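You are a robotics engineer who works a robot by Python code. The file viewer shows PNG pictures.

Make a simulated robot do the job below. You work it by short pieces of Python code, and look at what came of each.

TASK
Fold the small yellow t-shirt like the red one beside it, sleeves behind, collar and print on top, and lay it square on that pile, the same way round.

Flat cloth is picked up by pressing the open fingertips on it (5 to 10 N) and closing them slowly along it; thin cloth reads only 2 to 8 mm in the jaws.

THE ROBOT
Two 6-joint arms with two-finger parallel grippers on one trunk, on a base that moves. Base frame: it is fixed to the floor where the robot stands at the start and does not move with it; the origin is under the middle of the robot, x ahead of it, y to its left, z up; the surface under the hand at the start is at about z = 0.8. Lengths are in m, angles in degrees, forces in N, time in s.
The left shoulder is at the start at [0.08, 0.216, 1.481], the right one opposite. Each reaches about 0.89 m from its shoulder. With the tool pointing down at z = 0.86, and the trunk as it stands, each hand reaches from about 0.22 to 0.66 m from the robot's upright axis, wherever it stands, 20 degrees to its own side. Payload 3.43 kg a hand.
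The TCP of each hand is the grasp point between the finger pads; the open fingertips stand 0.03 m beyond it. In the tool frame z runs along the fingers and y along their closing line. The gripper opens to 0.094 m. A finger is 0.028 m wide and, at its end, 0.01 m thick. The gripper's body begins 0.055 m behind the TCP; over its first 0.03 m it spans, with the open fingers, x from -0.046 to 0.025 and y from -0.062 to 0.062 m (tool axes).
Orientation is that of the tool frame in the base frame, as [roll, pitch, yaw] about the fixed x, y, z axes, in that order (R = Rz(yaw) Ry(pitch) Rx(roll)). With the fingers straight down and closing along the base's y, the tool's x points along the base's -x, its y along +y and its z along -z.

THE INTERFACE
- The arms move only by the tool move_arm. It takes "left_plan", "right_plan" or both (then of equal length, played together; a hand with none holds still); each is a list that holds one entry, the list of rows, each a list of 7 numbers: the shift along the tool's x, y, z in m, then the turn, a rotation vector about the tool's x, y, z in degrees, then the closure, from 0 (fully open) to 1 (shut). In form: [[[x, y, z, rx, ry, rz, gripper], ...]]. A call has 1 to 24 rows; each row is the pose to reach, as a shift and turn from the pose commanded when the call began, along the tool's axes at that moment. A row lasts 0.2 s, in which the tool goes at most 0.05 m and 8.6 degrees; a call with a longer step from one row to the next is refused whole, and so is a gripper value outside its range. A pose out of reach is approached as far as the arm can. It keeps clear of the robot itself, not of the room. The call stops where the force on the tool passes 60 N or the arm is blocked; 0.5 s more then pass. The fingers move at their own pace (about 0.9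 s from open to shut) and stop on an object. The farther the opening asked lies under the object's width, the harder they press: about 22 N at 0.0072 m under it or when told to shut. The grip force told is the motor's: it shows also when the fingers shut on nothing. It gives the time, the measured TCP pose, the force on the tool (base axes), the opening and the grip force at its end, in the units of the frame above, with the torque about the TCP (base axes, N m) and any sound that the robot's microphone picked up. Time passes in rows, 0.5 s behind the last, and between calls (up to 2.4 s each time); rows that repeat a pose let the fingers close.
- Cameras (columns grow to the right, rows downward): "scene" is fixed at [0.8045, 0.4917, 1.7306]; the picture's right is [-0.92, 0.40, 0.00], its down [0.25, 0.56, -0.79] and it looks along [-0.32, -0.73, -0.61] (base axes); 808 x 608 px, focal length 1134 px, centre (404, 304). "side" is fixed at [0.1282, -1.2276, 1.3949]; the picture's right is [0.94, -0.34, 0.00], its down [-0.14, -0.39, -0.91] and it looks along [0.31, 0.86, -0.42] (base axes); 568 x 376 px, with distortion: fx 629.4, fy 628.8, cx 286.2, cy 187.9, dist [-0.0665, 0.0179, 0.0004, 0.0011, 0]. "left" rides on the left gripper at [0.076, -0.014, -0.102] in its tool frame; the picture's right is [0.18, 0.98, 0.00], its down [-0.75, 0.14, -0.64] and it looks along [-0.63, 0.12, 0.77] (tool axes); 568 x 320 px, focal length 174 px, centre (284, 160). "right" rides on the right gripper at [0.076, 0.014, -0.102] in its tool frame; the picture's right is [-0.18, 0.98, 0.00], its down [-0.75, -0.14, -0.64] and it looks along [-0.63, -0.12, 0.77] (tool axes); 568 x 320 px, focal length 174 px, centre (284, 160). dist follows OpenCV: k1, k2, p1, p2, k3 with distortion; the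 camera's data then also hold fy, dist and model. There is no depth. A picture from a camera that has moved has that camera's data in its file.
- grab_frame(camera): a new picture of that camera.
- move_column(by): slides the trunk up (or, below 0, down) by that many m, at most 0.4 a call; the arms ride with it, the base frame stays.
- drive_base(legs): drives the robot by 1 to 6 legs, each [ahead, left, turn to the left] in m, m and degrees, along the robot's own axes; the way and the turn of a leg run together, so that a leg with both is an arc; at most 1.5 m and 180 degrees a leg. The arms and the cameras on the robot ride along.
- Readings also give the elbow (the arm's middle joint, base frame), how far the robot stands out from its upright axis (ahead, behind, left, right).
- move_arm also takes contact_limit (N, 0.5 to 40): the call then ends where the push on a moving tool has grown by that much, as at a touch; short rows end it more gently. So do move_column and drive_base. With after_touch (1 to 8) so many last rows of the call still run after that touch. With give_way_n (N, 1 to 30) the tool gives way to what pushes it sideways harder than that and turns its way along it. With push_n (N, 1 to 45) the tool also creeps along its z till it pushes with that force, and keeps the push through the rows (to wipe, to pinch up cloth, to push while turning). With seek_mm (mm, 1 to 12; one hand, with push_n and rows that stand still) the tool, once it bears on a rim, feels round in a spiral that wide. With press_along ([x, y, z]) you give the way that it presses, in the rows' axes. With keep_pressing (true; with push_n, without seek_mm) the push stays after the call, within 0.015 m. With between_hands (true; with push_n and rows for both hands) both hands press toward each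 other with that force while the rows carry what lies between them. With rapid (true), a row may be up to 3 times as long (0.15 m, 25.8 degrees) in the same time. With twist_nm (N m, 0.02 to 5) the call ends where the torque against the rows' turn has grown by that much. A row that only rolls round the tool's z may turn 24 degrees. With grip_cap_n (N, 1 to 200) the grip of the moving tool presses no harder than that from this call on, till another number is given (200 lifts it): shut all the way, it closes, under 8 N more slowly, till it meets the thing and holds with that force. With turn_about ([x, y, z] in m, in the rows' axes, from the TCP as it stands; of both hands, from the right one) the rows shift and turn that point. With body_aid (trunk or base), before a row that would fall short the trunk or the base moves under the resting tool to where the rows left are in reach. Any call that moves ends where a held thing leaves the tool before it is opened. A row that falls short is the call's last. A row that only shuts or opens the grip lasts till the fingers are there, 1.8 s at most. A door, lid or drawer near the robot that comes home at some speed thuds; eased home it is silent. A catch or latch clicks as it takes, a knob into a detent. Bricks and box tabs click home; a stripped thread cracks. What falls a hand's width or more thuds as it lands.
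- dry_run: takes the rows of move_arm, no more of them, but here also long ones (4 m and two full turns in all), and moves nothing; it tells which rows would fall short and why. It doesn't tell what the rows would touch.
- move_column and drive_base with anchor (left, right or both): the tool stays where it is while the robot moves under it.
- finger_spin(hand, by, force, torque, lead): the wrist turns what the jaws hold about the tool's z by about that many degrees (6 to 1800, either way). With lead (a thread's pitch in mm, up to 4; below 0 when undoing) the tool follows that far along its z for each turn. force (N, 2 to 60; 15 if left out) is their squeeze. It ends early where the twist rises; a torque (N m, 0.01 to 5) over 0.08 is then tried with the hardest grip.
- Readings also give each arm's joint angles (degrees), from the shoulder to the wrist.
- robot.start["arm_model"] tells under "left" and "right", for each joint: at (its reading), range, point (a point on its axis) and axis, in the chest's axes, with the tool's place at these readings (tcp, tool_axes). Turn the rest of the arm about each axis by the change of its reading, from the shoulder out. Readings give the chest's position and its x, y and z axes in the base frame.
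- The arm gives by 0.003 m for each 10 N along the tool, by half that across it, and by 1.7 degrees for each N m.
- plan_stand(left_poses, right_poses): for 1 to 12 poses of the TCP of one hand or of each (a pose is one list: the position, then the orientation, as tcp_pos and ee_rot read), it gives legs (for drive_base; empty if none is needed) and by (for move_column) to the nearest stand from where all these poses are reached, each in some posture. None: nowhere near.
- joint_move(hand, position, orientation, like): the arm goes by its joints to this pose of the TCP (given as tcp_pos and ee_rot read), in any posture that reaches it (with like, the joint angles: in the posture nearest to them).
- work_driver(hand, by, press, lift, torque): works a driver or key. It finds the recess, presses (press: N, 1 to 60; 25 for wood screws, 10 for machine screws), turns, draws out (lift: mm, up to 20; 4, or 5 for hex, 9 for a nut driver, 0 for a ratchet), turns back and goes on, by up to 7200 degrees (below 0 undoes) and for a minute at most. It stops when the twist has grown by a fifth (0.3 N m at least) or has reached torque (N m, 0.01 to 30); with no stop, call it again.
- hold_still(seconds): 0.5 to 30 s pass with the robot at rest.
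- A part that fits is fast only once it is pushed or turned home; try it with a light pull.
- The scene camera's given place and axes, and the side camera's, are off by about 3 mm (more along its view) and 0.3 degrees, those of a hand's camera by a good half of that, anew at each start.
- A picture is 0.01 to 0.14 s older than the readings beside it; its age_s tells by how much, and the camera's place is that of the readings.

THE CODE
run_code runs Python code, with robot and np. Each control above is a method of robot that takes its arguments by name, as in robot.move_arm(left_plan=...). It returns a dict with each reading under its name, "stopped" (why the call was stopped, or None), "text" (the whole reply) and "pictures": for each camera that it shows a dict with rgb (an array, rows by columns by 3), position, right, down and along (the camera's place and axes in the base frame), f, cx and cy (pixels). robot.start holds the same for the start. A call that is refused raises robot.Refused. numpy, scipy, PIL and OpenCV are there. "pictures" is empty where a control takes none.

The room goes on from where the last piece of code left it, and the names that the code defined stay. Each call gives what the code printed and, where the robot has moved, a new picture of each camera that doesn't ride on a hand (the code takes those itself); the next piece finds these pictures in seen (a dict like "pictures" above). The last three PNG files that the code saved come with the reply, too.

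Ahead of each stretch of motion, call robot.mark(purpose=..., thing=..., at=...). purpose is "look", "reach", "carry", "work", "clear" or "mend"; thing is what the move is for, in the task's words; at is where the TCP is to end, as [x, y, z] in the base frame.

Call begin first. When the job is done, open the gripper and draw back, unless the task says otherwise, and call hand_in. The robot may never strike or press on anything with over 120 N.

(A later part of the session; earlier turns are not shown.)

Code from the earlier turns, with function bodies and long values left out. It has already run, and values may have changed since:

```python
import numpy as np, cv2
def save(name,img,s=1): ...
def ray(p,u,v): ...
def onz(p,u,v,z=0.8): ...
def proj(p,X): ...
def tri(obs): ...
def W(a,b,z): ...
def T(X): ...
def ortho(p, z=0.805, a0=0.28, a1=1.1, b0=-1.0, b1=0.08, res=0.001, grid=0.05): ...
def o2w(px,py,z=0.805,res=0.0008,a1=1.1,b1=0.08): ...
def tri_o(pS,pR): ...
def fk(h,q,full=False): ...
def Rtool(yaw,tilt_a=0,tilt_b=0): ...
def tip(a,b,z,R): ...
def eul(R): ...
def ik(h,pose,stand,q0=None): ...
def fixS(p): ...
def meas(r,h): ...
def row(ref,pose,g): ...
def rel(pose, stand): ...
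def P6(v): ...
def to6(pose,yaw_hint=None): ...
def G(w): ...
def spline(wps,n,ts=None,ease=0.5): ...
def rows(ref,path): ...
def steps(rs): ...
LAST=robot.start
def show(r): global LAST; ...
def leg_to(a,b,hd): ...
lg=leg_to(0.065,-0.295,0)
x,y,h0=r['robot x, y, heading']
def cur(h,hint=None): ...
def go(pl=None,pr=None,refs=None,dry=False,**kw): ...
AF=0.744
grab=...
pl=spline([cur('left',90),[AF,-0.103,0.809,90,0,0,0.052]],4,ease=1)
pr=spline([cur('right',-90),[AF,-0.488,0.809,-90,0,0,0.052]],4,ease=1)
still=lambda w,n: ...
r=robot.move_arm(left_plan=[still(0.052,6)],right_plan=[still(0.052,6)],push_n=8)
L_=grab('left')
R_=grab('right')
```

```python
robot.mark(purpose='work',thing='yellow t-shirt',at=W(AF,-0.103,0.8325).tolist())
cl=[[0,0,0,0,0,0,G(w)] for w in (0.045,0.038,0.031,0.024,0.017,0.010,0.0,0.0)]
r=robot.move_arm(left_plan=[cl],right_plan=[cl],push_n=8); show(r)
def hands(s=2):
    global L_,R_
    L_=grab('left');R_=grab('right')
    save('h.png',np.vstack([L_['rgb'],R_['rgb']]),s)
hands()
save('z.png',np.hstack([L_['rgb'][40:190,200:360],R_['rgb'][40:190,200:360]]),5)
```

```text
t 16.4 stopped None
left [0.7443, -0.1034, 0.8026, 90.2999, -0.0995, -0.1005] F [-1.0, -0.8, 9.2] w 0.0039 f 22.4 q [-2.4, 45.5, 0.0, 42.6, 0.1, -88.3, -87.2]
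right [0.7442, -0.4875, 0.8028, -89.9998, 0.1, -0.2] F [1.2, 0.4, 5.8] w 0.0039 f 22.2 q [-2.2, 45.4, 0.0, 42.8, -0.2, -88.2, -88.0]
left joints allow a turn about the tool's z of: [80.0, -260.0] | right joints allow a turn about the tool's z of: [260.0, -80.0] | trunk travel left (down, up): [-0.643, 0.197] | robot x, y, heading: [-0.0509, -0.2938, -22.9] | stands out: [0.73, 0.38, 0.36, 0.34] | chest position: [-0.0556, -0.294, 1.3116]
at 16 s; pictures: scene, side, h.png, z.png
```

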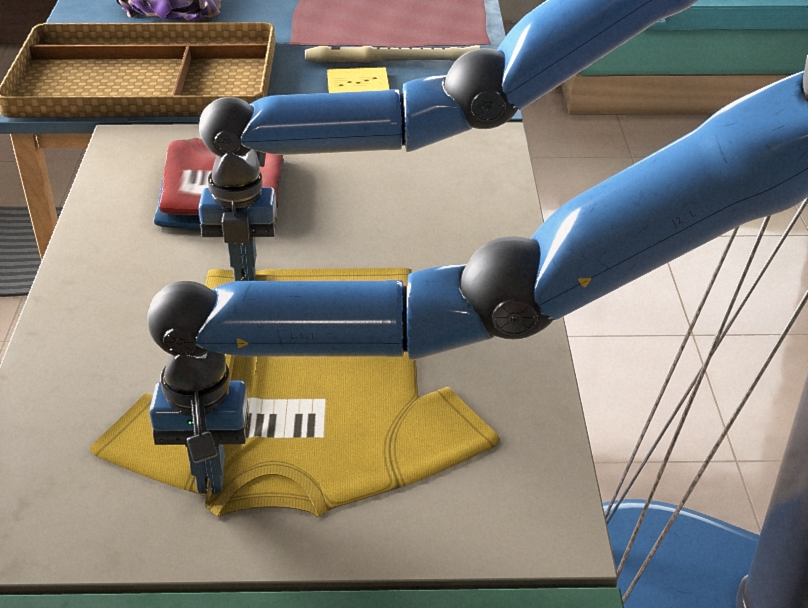

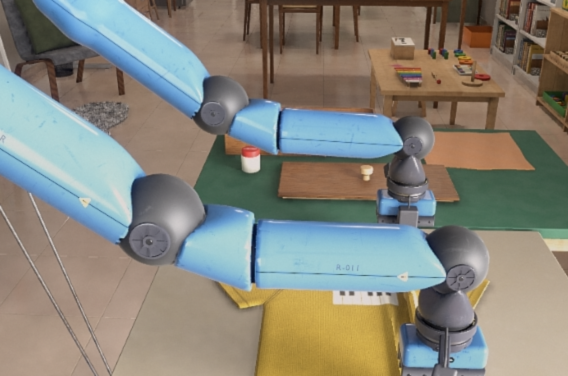

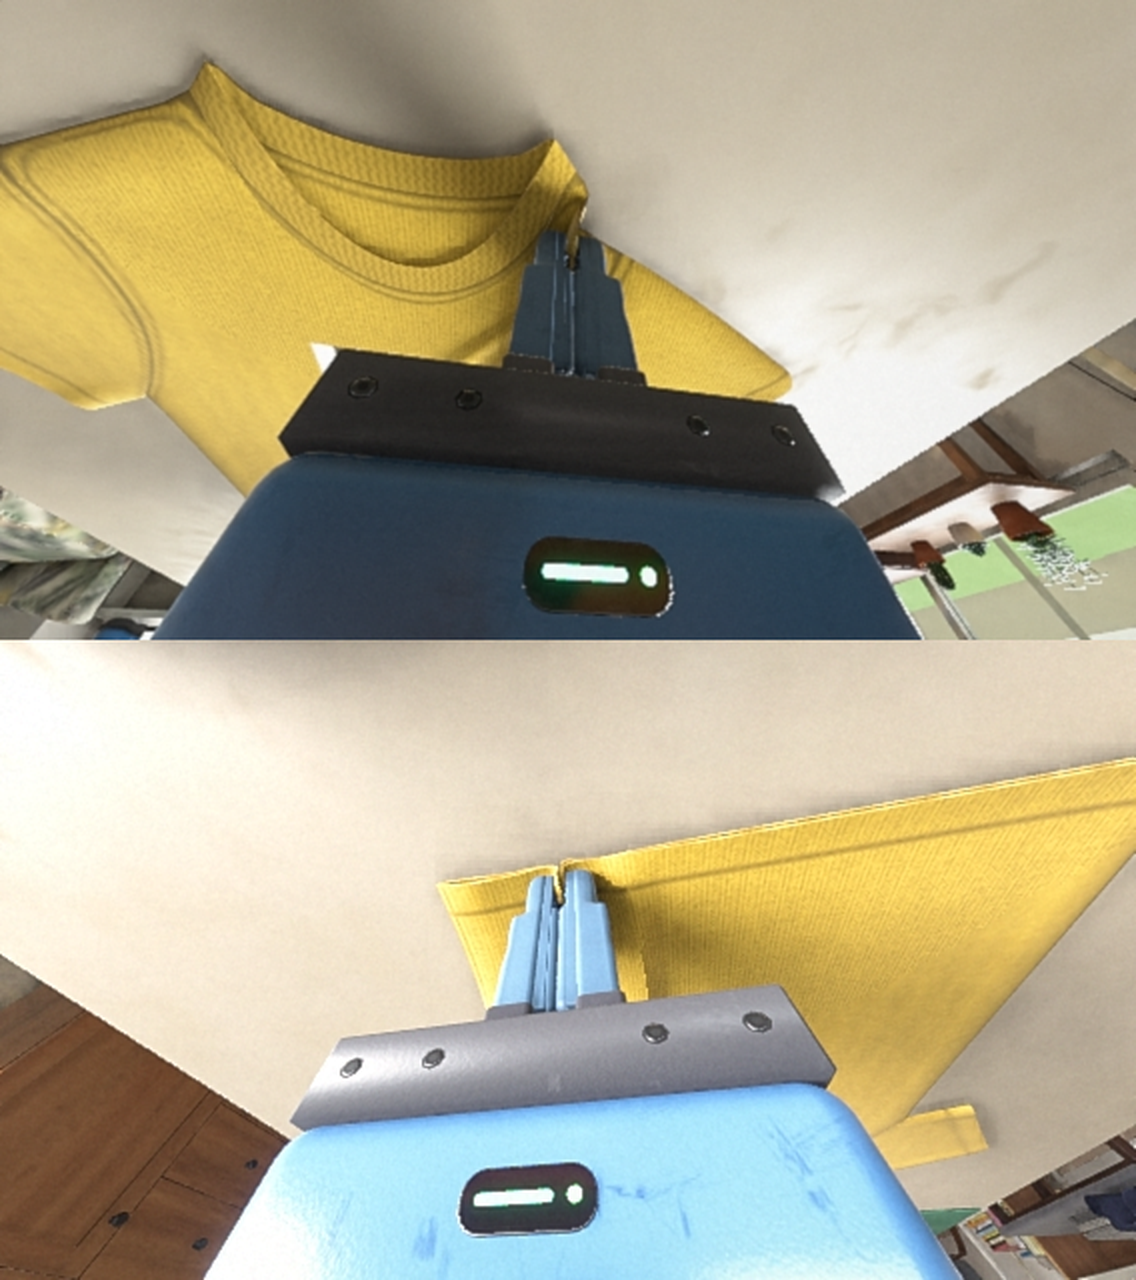

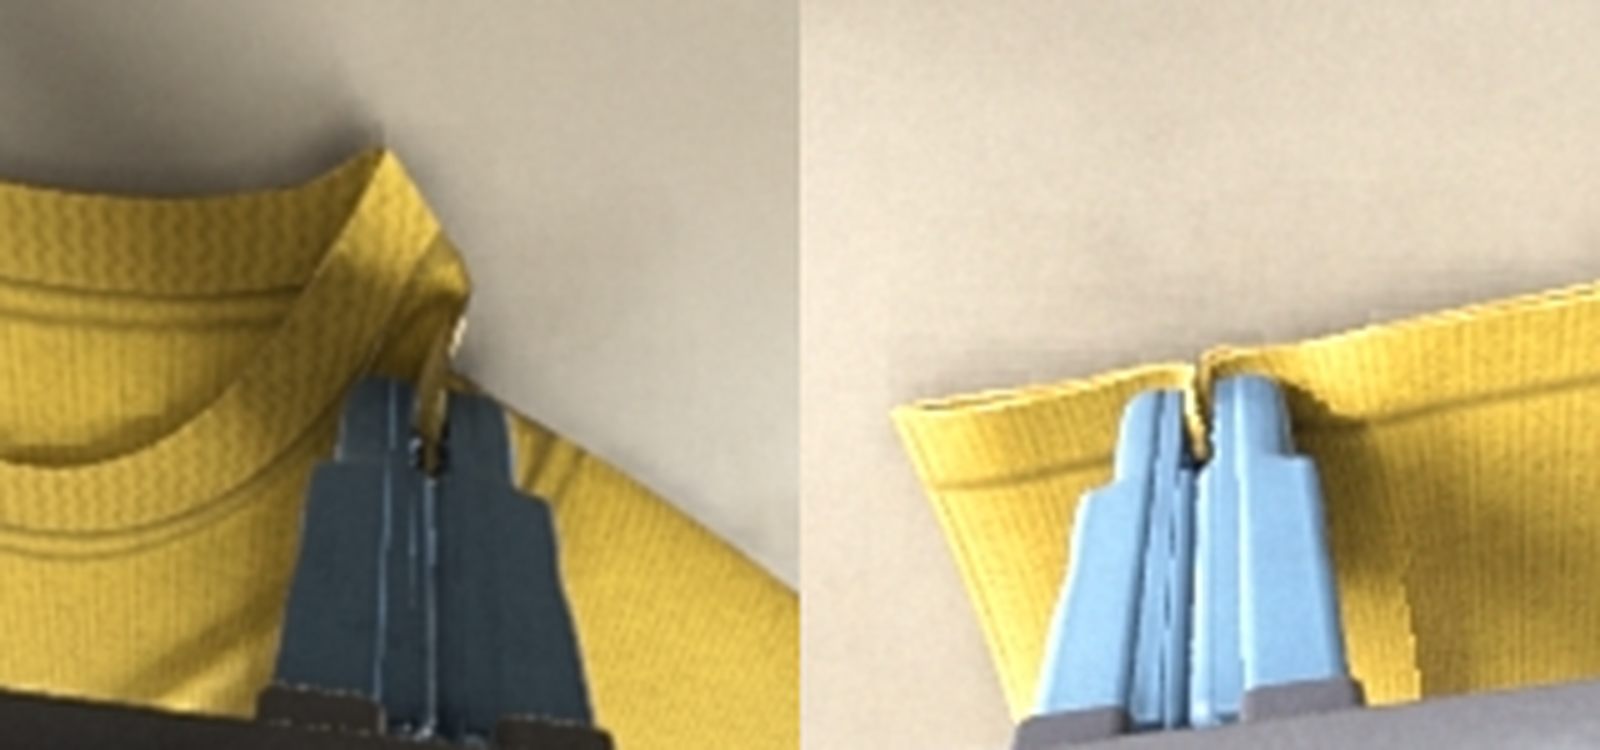

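```python
BL,BR=-0.102,-0.489
def both(wps,n,ts=None,ease=0.5,bl=None,br=None):
    # wps rows: a,z,tilt,opening ; same for both hands
    l=cur('left',90); r_=cur('right',-90); l[6]=r_[6]=wps[0][3] if False else l[6]
    pl=spline([l]+[[a,BL if bl is None else bl,z,90,t,0,w] for a,z,t,w in wps],n,ts,ease)
    pr=spline([r_]+[[a,BR if br is None else br,z,-90,t,0,w] for a,z,t,w in wps],n,ts,ease)
    return pl,pr
pl,pr=both([(0.744,0.88,6,0),(0.755,1.02,30,0),(0.785,1.15,52,0)],20,ease=0.8)
pl[:,6]=0; pr[:,6]=0
refs={h:(meas(LAST,h)[0]-np.array([0,0,0.002]),meas(LAST,h)[1]) for h in ('left','right')}
robot.mark(purpose='work',thing='yellow t-shirt',at=P6(pl[-1])[0].tolist())
r=go(pl,pr,refs)
hands()
```

```text
left max step (0.0246, 4.9)
right max step (0.0245, 4.92)
t 21.0 stopped None
left [0.7849, -0.1032, 1.1466, 89.6027, 51.9001, -0.1297] F [-2.2, 0.0, -1.8] w 0.0039 f 21.7 q [-3.1, 37.4, 0.0, 109.5, -2.4, -95.0, -88.6]
right [0.786, -0.4903, 1.1463, -89.945, 51.5991, 0.3943] F [1.1, 2.8, -3.0] w 0.0039 f 22.5 q [-2.2, 37.7, 0.0, 109.0, -1.3, -95.0, -88.7]
left joints allow a turn about the tool's z of: [80.0, -260.0] | right joints allow a turn about the tool's z of: [260.0, -80.0] | trunk travel left (down, up): [-0.643, 0.197] | robot x, y, heading: [-0.0509, -0.2938, -22.9] | stands out: [0.73, 0.38, 0.36, 0.34] | chest position: [-0.0533, -0.2951, 1.3116]
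at 21 s; pictures: scene, side, h.png
```

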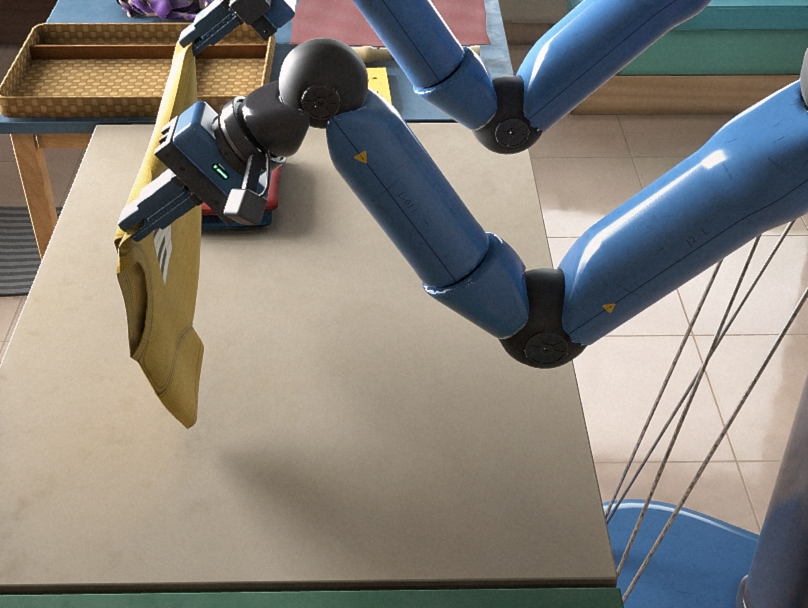

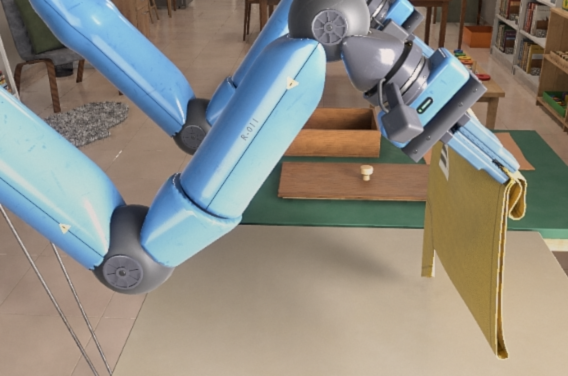

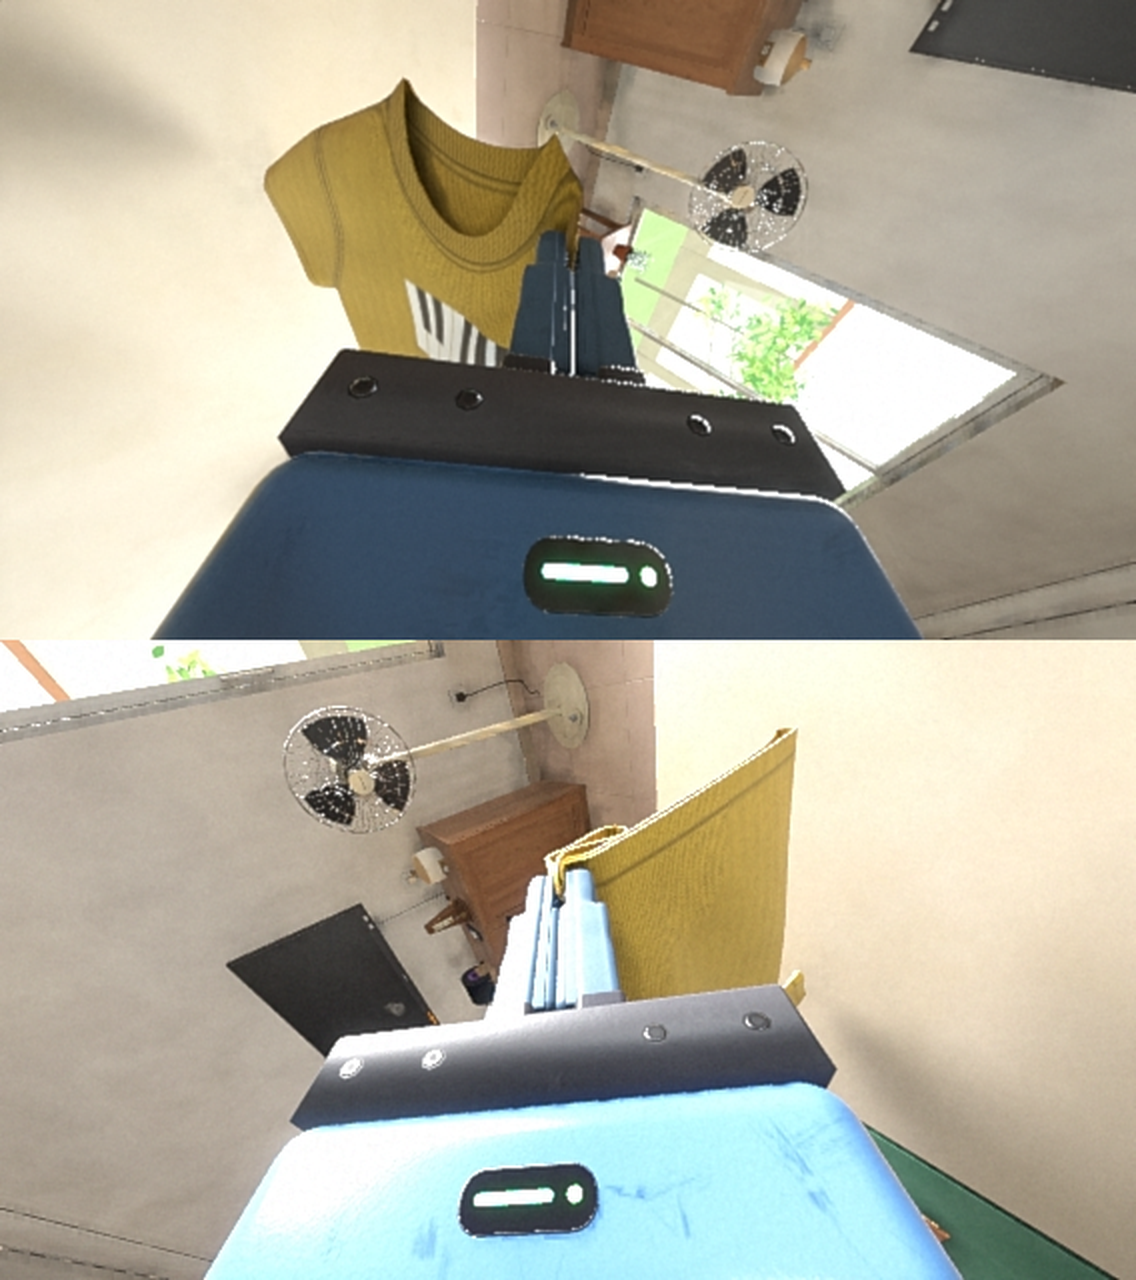

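```python
pl,pr=both([(0.765,1.118,52,0),(0.70,1.058,51,0),(0.60,0.963,49,0),(0.50,0.865,47,0),(0.457,0.826,46,0),(0.43,0.815,45,0)],24,ease=0.6,bl=-0.103,br=-0.490)
pl[:,6]=0; pr[:,6]=0
robot.mark(purpose='work',thing='yellow t-shirt',at=P6(pl[-1])[0].tolist())
r=go(pl,pr)
hands()
```

```text
left max step (0.0271, 0.41)
right max step (0.0271, 0.41)
t 26.3 stopped None
left [0.4302, -0.1036, 0.8142, 90.2584, 45.199, 0.315] F [-0.7, 1.0, 0.5] w 0.0039 f 22.0 q [-13.1, -38.7, 0.0, 130.7, -12.9, -48.3, -71.8]
right [0.4303, -0.4894, 0.8143, -89.9585, 45.1, -0.0784] F [2.8, 0.2, -1.4] w 0.0036 f 22.3 q [-9.2, -38.8, 0.0, 130.8, -8.9, -47.6, -77.5]
left joints allow a turn about the tool's z of: [100.0, -240.0] | right joints allow a turn about the tool's z of: [250.0, -90.0] | trunk travel left (down, up): [-0.643, 0.197] | robot x, y, heading: [-0.0509, -0.2938, -22.9] | stands out: [0.37, 0.38, 0.36, 0.34] | chest position: [-0.054, -0.2948, 1.3116]
at 26 s; pictures: scene, side, h.png
```

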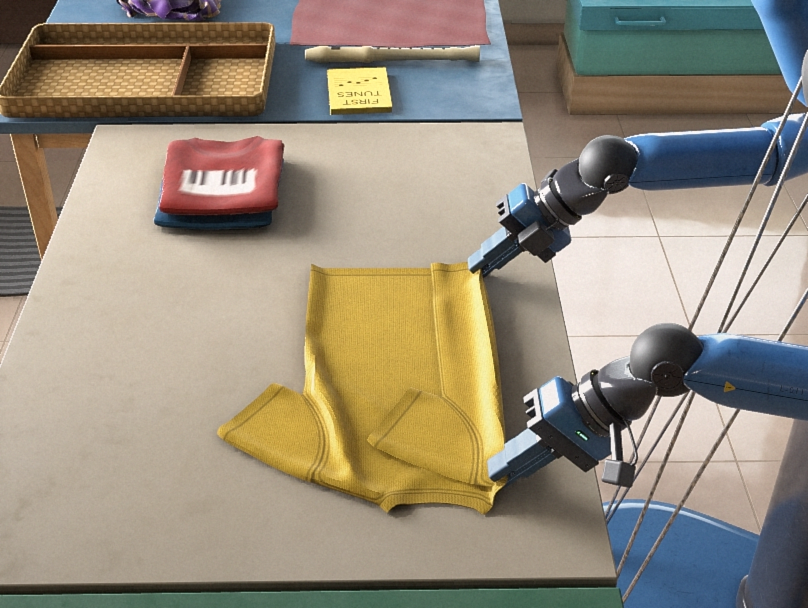

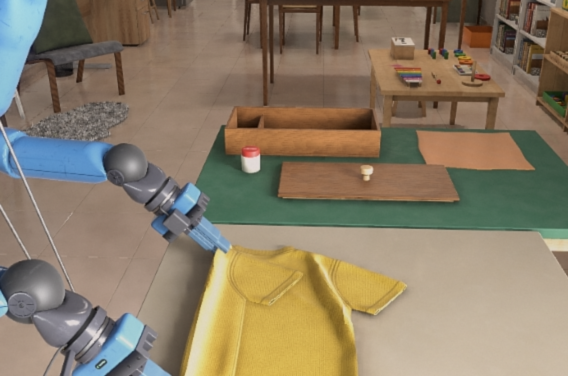

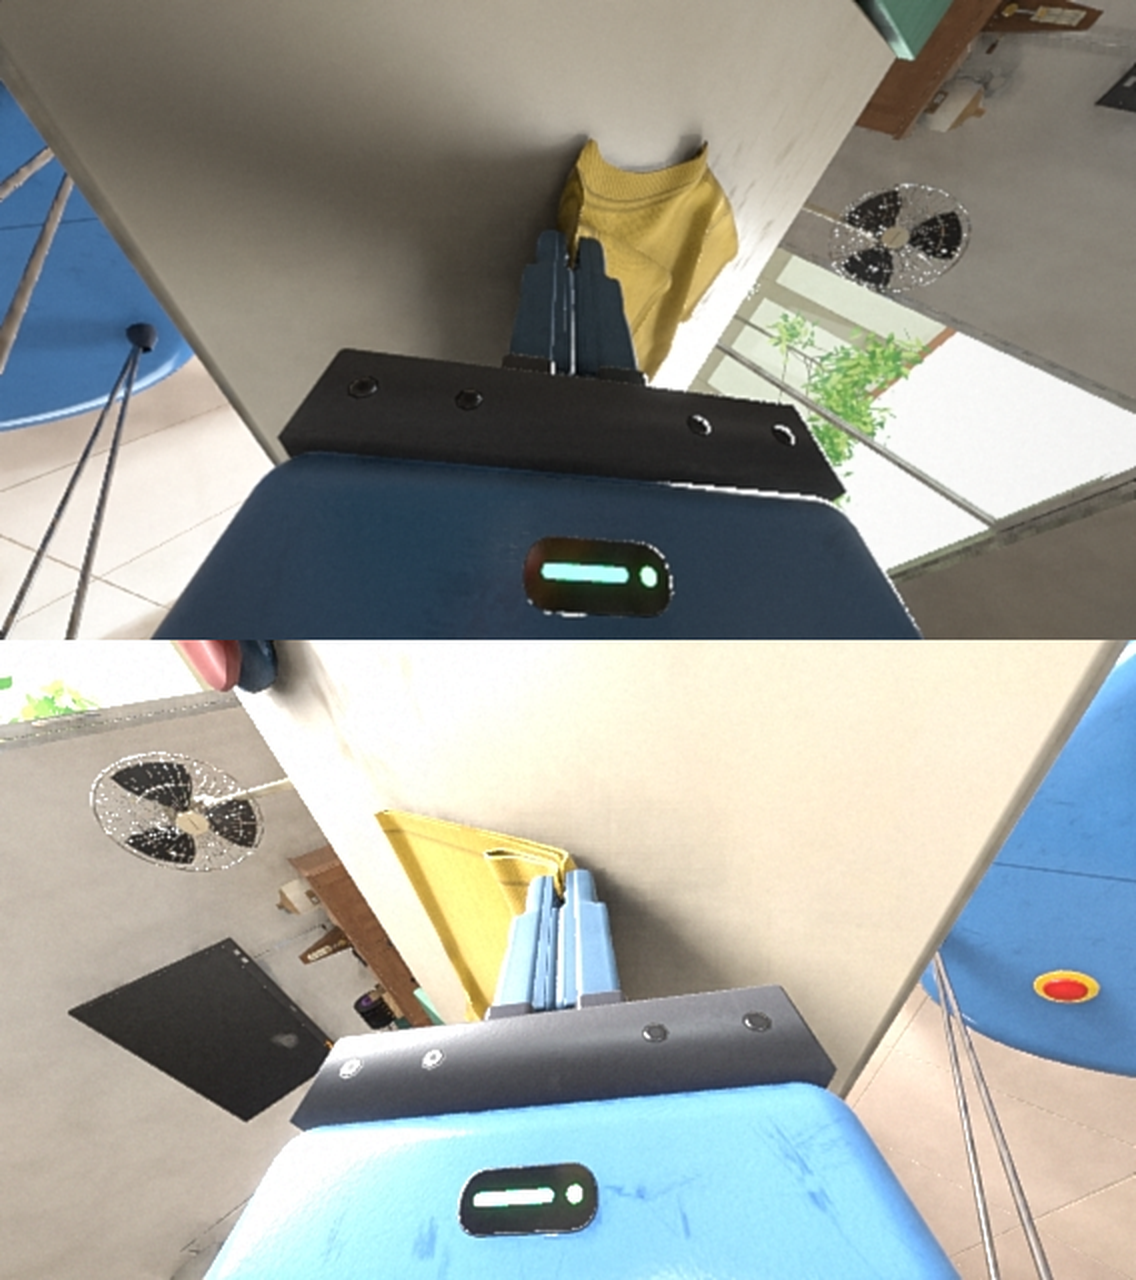

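```python
def views(a0=0.33,a1=0.83,b0=-0.56,b1=0.0,z=0.805,res=0.0005,crop=None,s=4):
    global Sc,Dc
    Sc=grab('scene'); Dc=grab('side')
    save('o1.png',ortho(Sc,z,a0,a1,b0,b1,res))
    if crop: save('c.png',Sc['rgb'][crop[0]:crop[1],crop[2]:crop[3]],s)
views(crop=(240,540,200,540))
save('d.png',Dc['rgb'][220:376,160:430],5)
```

```text
at 26 s; pictures: o1.png, c.png, d.png
```

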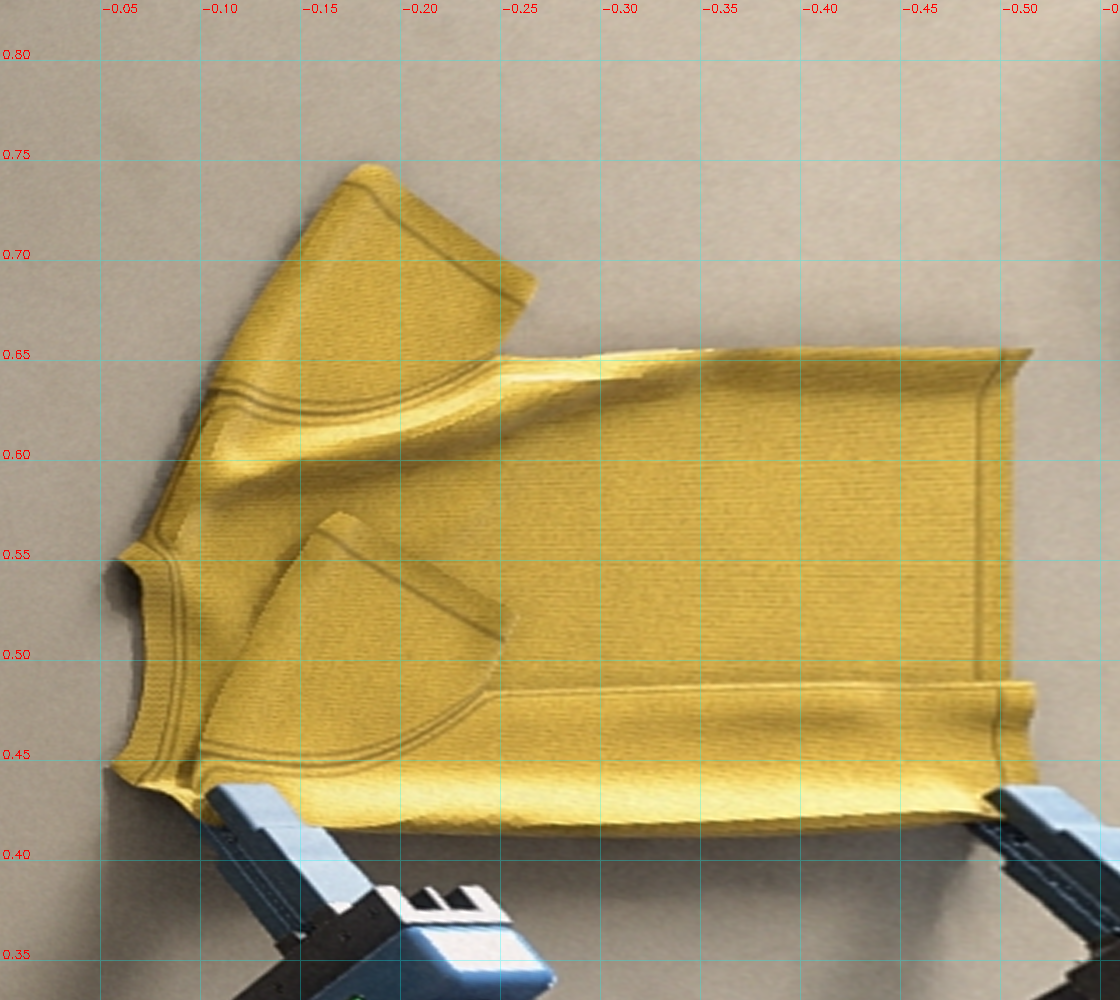

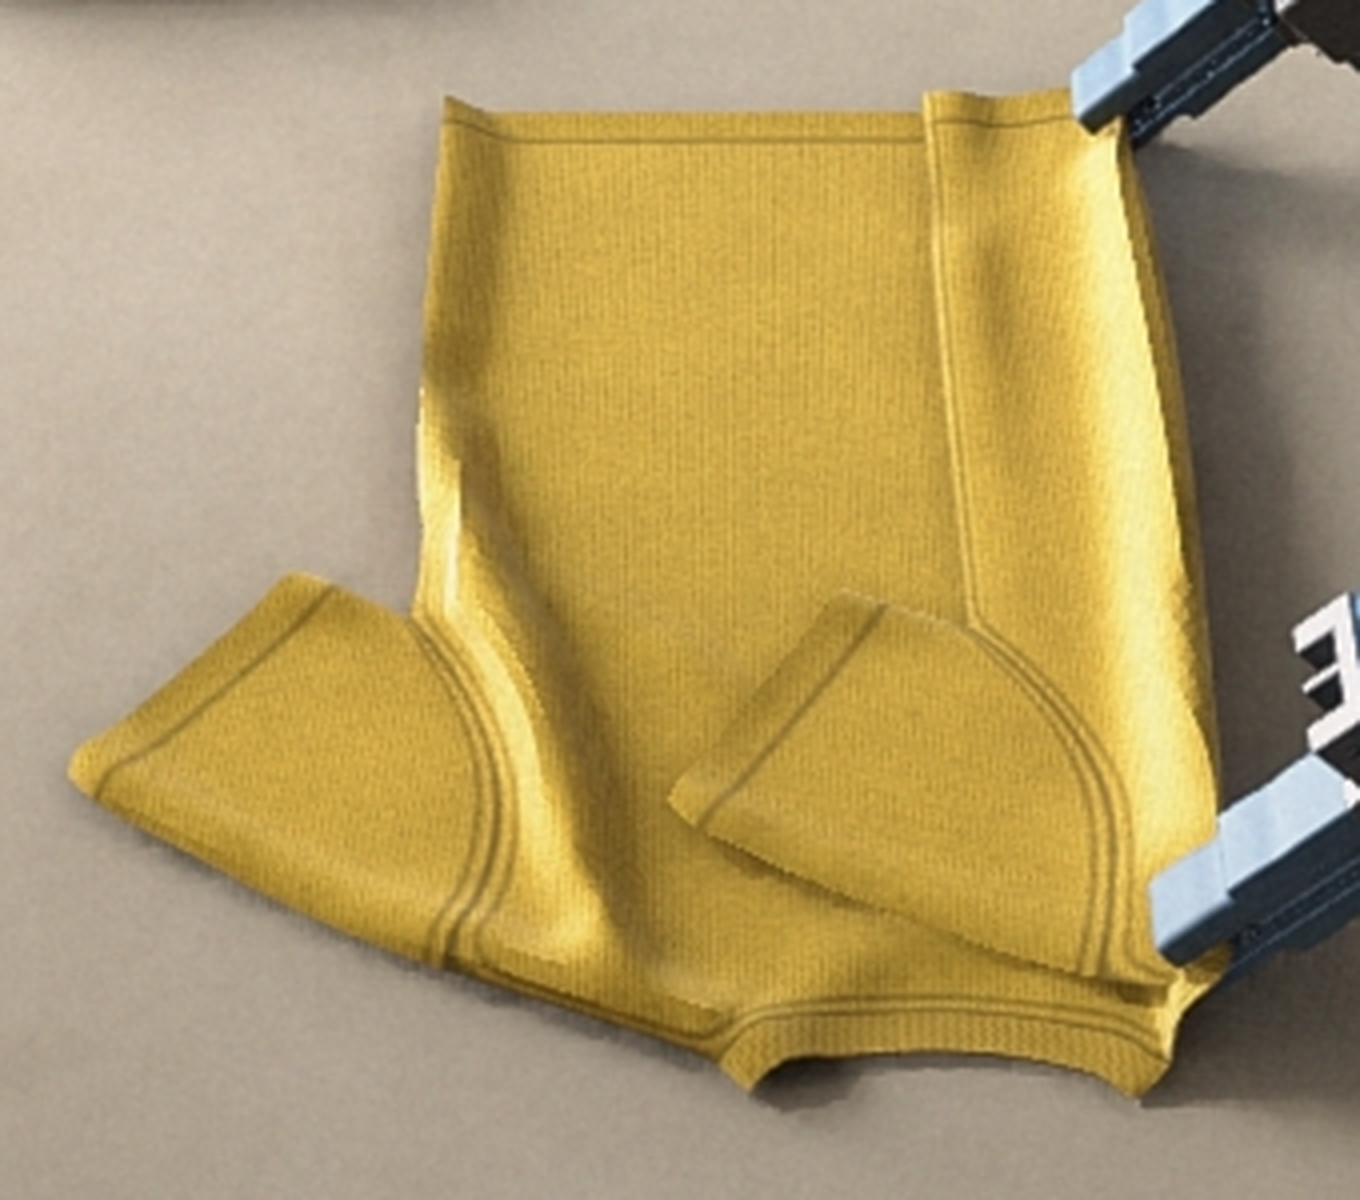

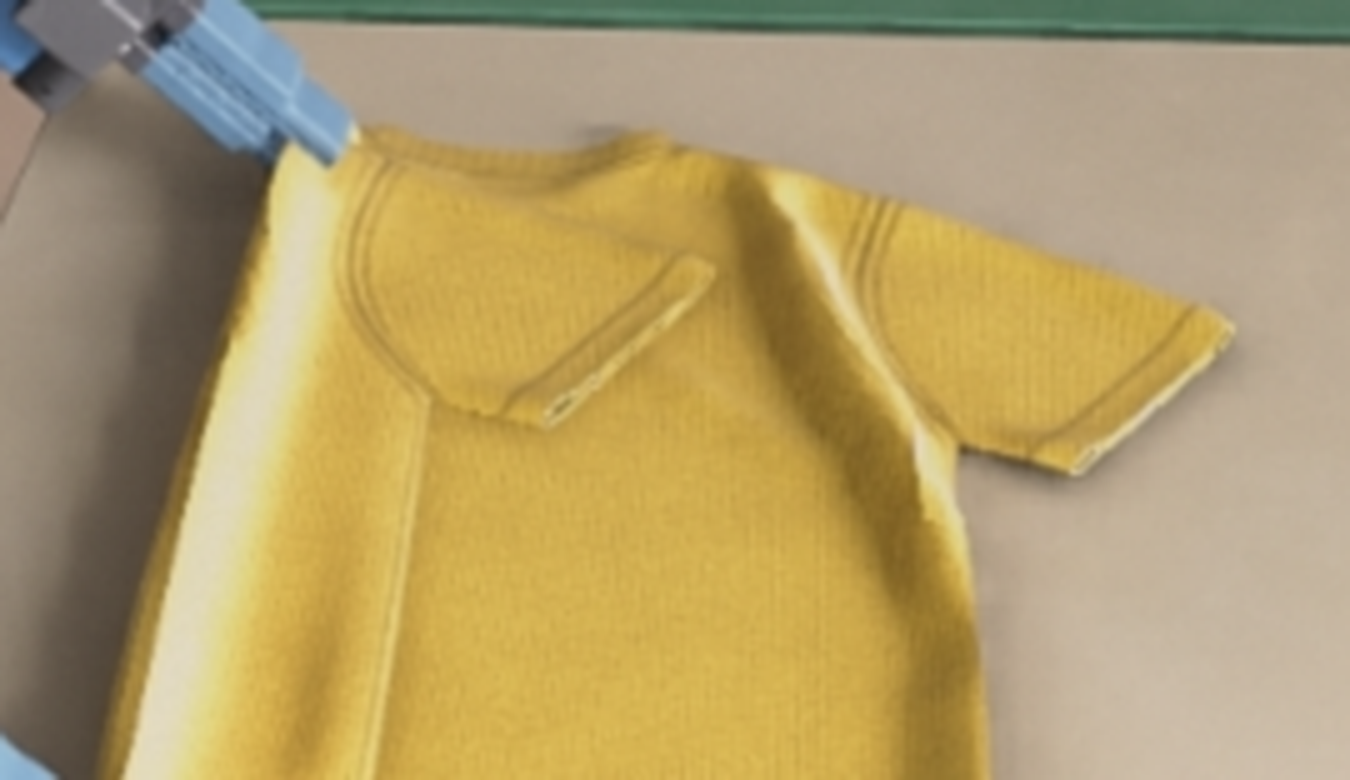

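```python
robot.mark(purpose='clear',thing='yellow t-shirt',at=W(0.37,-0.103,0.865).tolist())
l=cur('left',90); r_=cur('right',-90)
def rel_path(c,yaw):
    a,b,z=c[:3]
    return np.array([[a+0.002,b,z+0.002,yaw,45,0,0.014],[a+0.004,b,z+0.004,yaw,45,0,0.022],[a+0.002,b,z+0.004,yaw,45,0,0.022],[a-0.008,b,z+0.007,yaw,44,0,0.022],[a-0.022,b,z+0.013,yaw,42,0,0.022],[a-0.034,b,z+0.024,yaw,39,0,0.022],[a-0.038,b,z+0.042,yaw,35,0,0.022]])
p1=rel_path(l,90); p2=rel_path(r_,-90)
pl=np.vstack([p1,spline([p1[-1],[0.41,-0.108,0.882,90,31,0,0.026],[0.56,-0.15,0.89,90,14,0,0.038],[0.728,-0.192,0.855,90,0,0,0.038]],14,ease=0.5)])
pr=np.vstack([p2,spline([p2[-1],[0.41,-0.489,0.882,-90,31,0,0.026],[0.53,-0.488,0.89,-90,14,0,0.038],[0.644,-0.488,0.855,-90,0,0,0.038]],14,ease=0.5)])
r=go(pl,pr)
if r:
    hands(); views()
    save('o2.png',np.hstack([ortho(L_,a0=0.38,a1=0.8,b0=-0.3,b1=-0.02,res=0.0005),ortho(R_,a0=0.38,a1=0.8,b0=-0.56,b1=-0.28,res=0.0005)]))
```

```text
left max step (0.0371, 4.0)
right max step (0.0286, 4.0)
DRY: right hand would fall short: row 16, 17 (row 16: joint 5 at its end (1 is at the shoulder); short by 0.012 m and 2.0 degrees; another posture of the arm reaches the last pose; with body_aid the robot looks for a place from which the rows are in reach)
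at 26 s; pictures: scene, side
```

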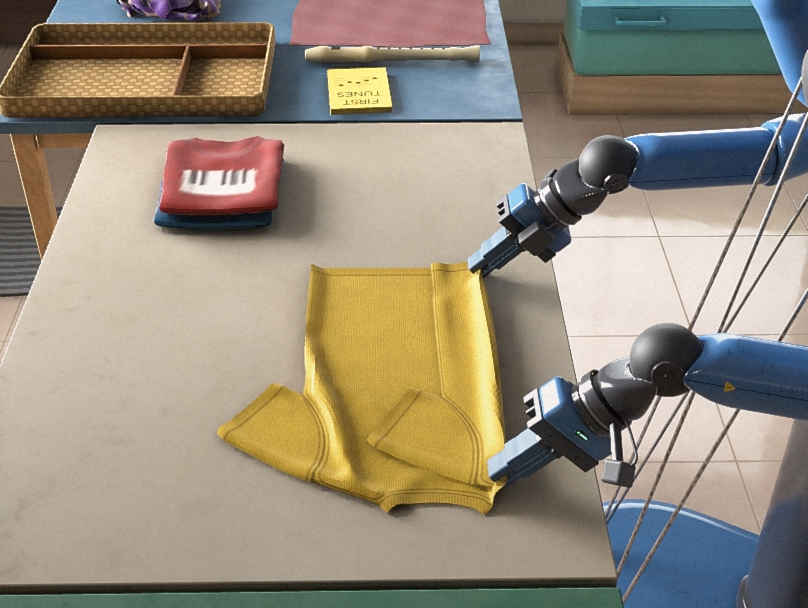

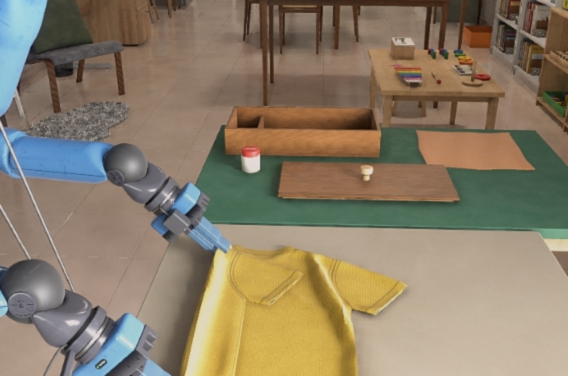

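```python
pl=np.vstack([p1,spline([p1[-1],[0.41,-0.108,0.877,90,32,0,0.026],[0.56,-0.15,0.88,90,18,0,0.038],[0.728,-0.192,0.85,90,0,0,0.038]],14,ease=0.5)])
pr=np.vstack([p2,spline([p2[-1],[0.41,-0.489,0.877,-90,32,0,0.026],[0.53,-0.488,0.872,-90,19,0,0.038],[0.644,-0.488,0.842,-90,1,0,0.038]],14,ease=0.5)])
robot.mark(purpose='reach',thing='yellow t-shirt',at=P6(pl[-1])[0].tolist())
r=go(pl,pr)
if r:
    hands(); views()
    save('o2.png',np.hstack([ortho(L_,a0=0.38,a1=0.8,b0=-0.3,b1=-0.02,res=0.0005),ortho(R_,a0=0.38,a1=0.8,b0=-0.56,b1=-0.28,res=0.0005)]))
```

```text
left max step (0.0357, 4.0)
right max step (0.0272, 4.0)
t 31.1 stopped None
left [0.7277, -0.1925, 0.8501, 89.8001, 0.0997, -0.1003] F [-0.2, 0.4, -0.9] w 0.0374 f 0.1 q [-11.1, 42.8, 0.0, 56.4, 0.1, -99.1, -79.0]
right [0.6442, -0.4894, 0.8423, -90.0, 1.0, -0.0] F [0.1, -0.3, 1.2] w 0.0377 f 0.0 q [-2.3, 24.8, 0.0, 86.1, 0.0, -110.0, -87.8]
left joints allow a turn about the tool's z of: [90.0, -250.0] | right joints allow a turn about the tool's z of: [260.0, -80.0] | trunk travel left (down, up): [-0.643, 0.197] | robot x, y, heading: [-0.0509, -0.2938, -22.9] | stands out: [0.71, 0.38, 0.36, 0.34] | chest position: [-0.0541, -0.2948, 1.3116]
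at 31 s; pictures: scene, side, h.png, o1.png, o2.png
```

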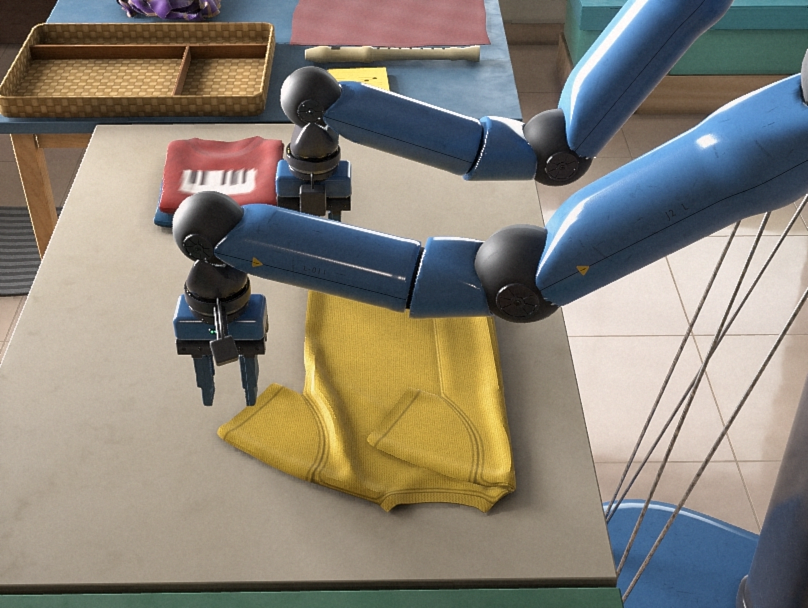

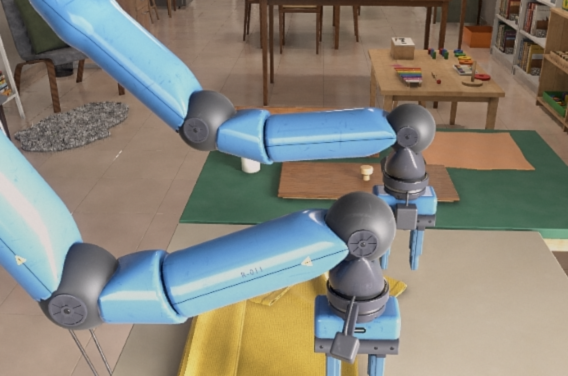

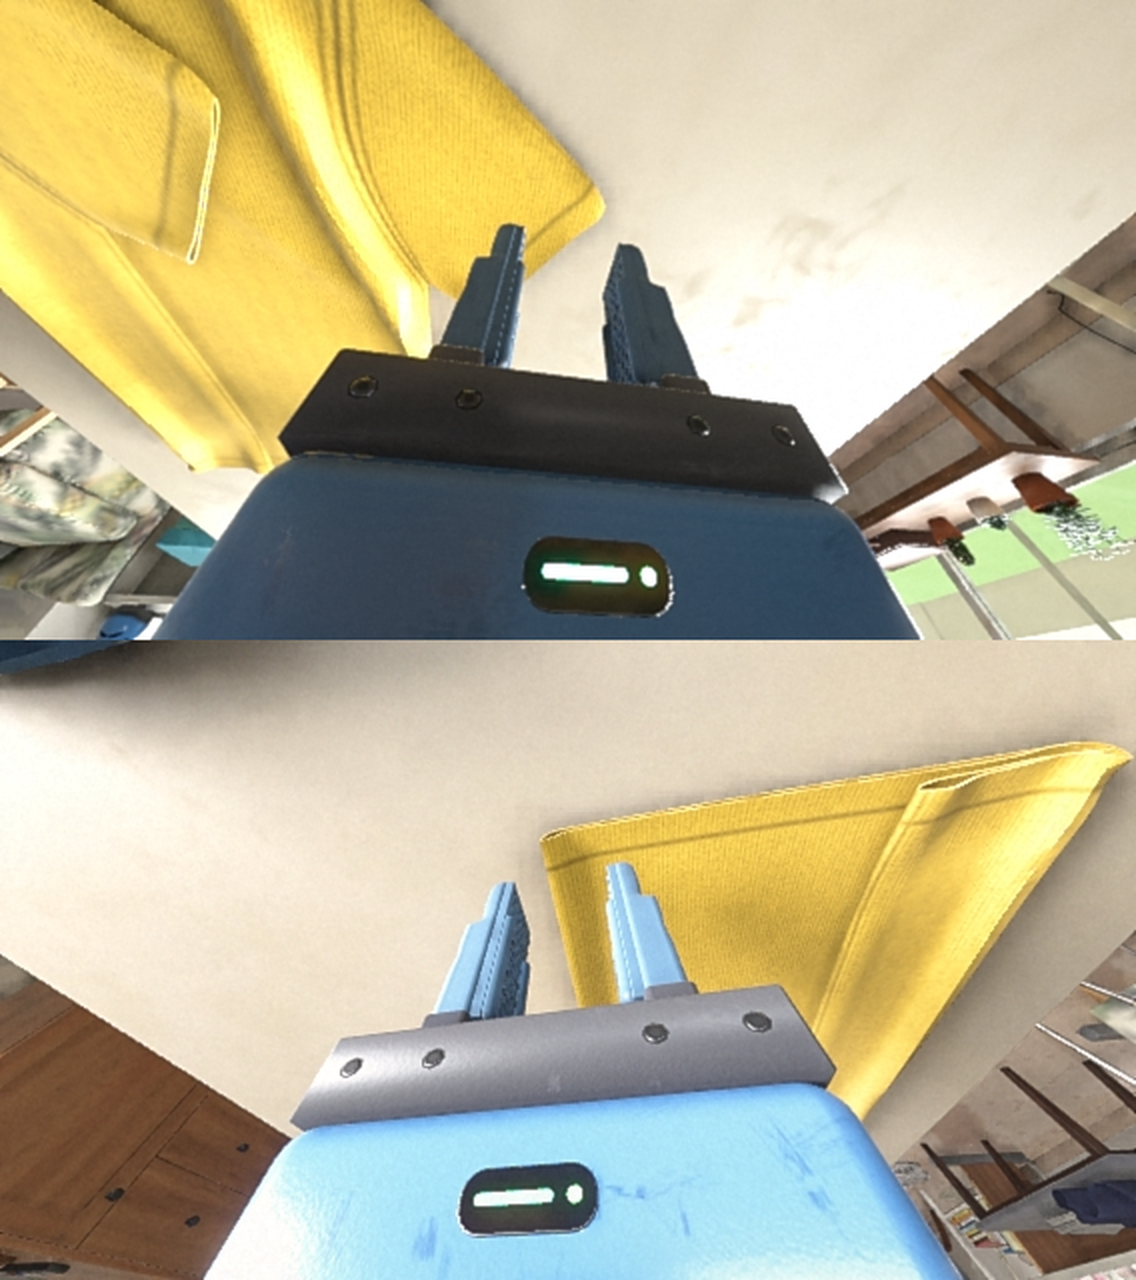

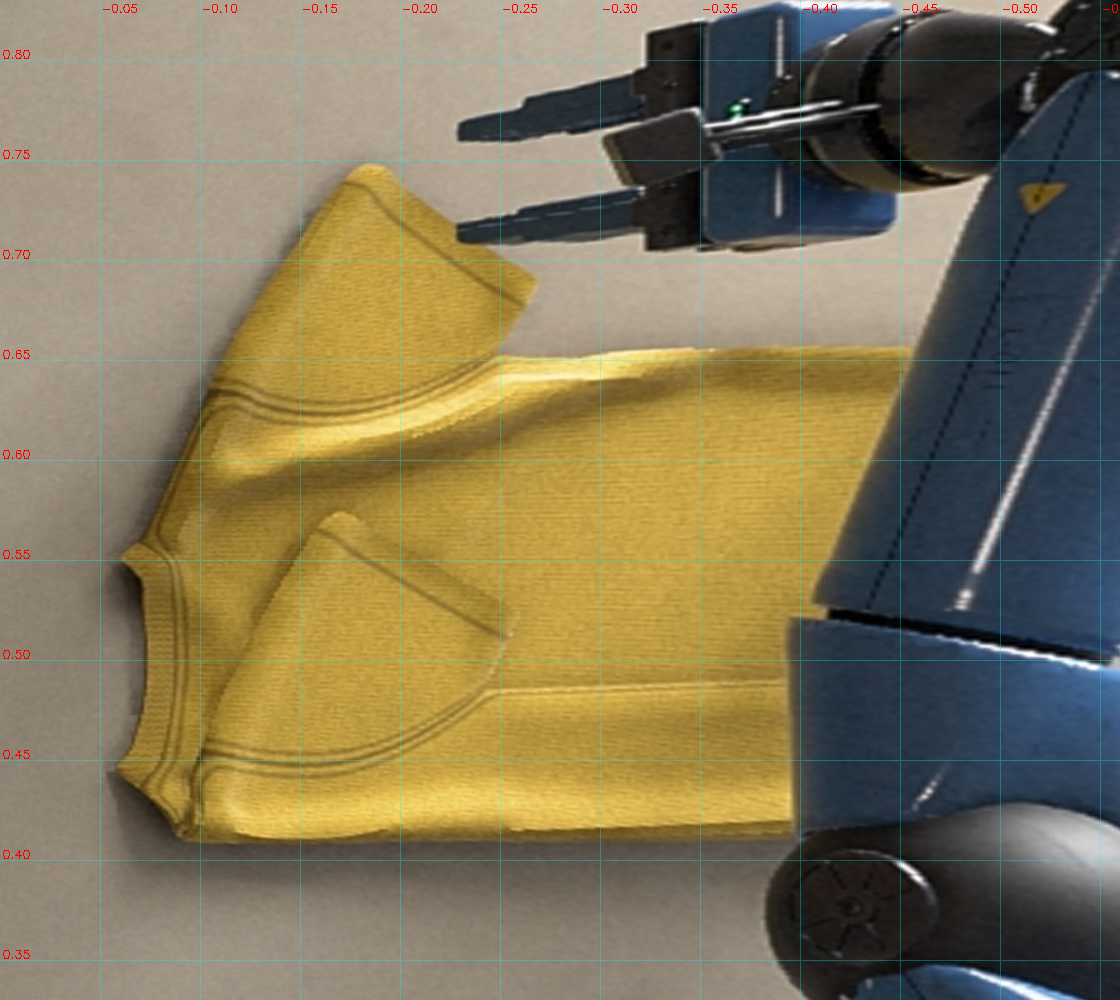

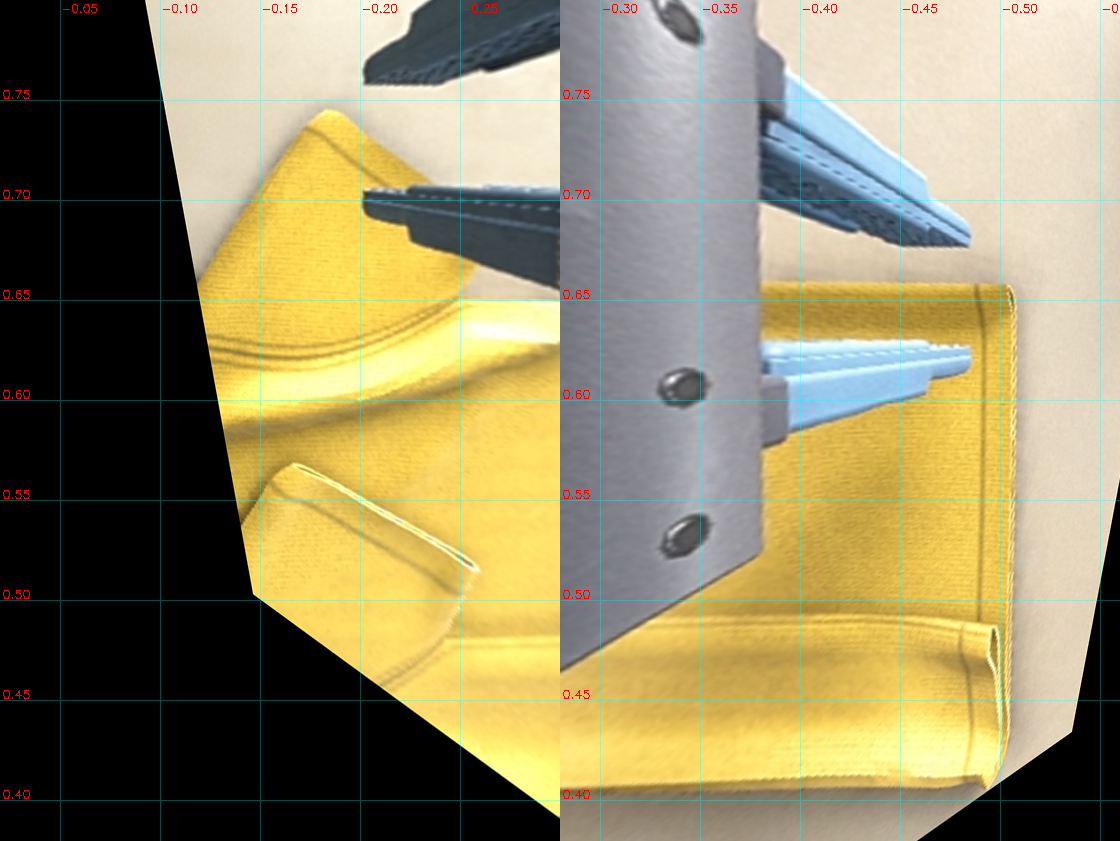

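```python
robot.mark(purpose='reach',thing='yellow t-shirt',at=W(0.728,-0.189,0.8325).tolist())
pl=spline([cur('left',90),[0.728,-0.188,0.808,90,0,0,0.038]],4,ease=1); pl[:,6]=0.038
pr=spline([cur('right',-90),[0.642,-0.489,0.808,-90,0,0,0.038]],4,ease=1); pr[:,6]=0.038
r=go(pl,pr)
robot.mark(purpose='work',thing='yellow t-shirt',at=W(0.728,-0.189,0.8325).tolist())
cl=still(0.038,5)+[[0,0,0,0,0,0,G(w)] for w in (0.031,0.024,0.017,0.010,0.0)]
r=robot.move_arm(left_plan=[cl],right_plan=[cl],push_n=8); show(r)
hands(); views()
save('z.png',np.hstack([L_['rgb'][40:190,200:360],R_['rgb'][40:190,200:360]]),5)
```

```text
left max step (0.015, 0.09)
right max step (0.0121, 0.35)
t 32.5 stopped None
left [0.7285, -0.1882, 0.808, 90.0999, -0.0998, -0.1002] F [-2.4, 1.4, -1.3] w 0.0374 f 0.1 q [-10.6, 43.0, 0.0, 48.5, 0.2, -91.6, -79.1]
right [0.6423, -0.4885, 0.8071, -90.0, -0.2, 0.0] F [-0.9, 0.5, 1.1] w 0.0377 f 0.0 q [-2.4, 24.1, 0.0, 81.0, 0.0, -105.2, -87.7]
left joints allow a turn about the tool's z of: [90.0, -250.0] | right joints allow a turn about the tool's z of: [260.0, -80.0] | trunk travel left (down, up): [-0.643, 0.197] | robot x, y, heading: [-0.0509, -0.2938, -22.9] | stands out: [0.71, 0.38, 0.36, 0.34] | chest position: [-0.0534, -0.2951, 1.3116]
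t 40.2 stopped None
left [0.7282, -0.1887, 0.8025, 90.0002, 0.1, -0.2] F [-3.3, -0.6, 7.4] w 0.0034 f 14.7 q [-10.6, 43.4, 0.0, 46.6, 0.2, -89.9, -79.3]
right [0.642, -0.4885, 0.8025, -90.0997, 0.3998, -0.1007] F [1.1, -1.3, 9.1] w 0.0083 f 2.9 q [-2.5, 23.7, 0.0, 80.4, -0.2, -103.9, -87.6]
left joints allow a turn about the tool's z of: [90.0, -250.0] | right joints allow a turn about the tool's z of: [260.0, -80.0] | trunk travel left (down, up): [-0.643, 0.197] | robot x, y, heading: [-0.0509, -0.2938, -22.9] | stands out: [0.71, 0.38, 0.36, 0.34] | chest position: [-0.0554, -0.2944, 1.3116]
at 40 s; pictures: scene, side, h.png, o1.png, z.png
```

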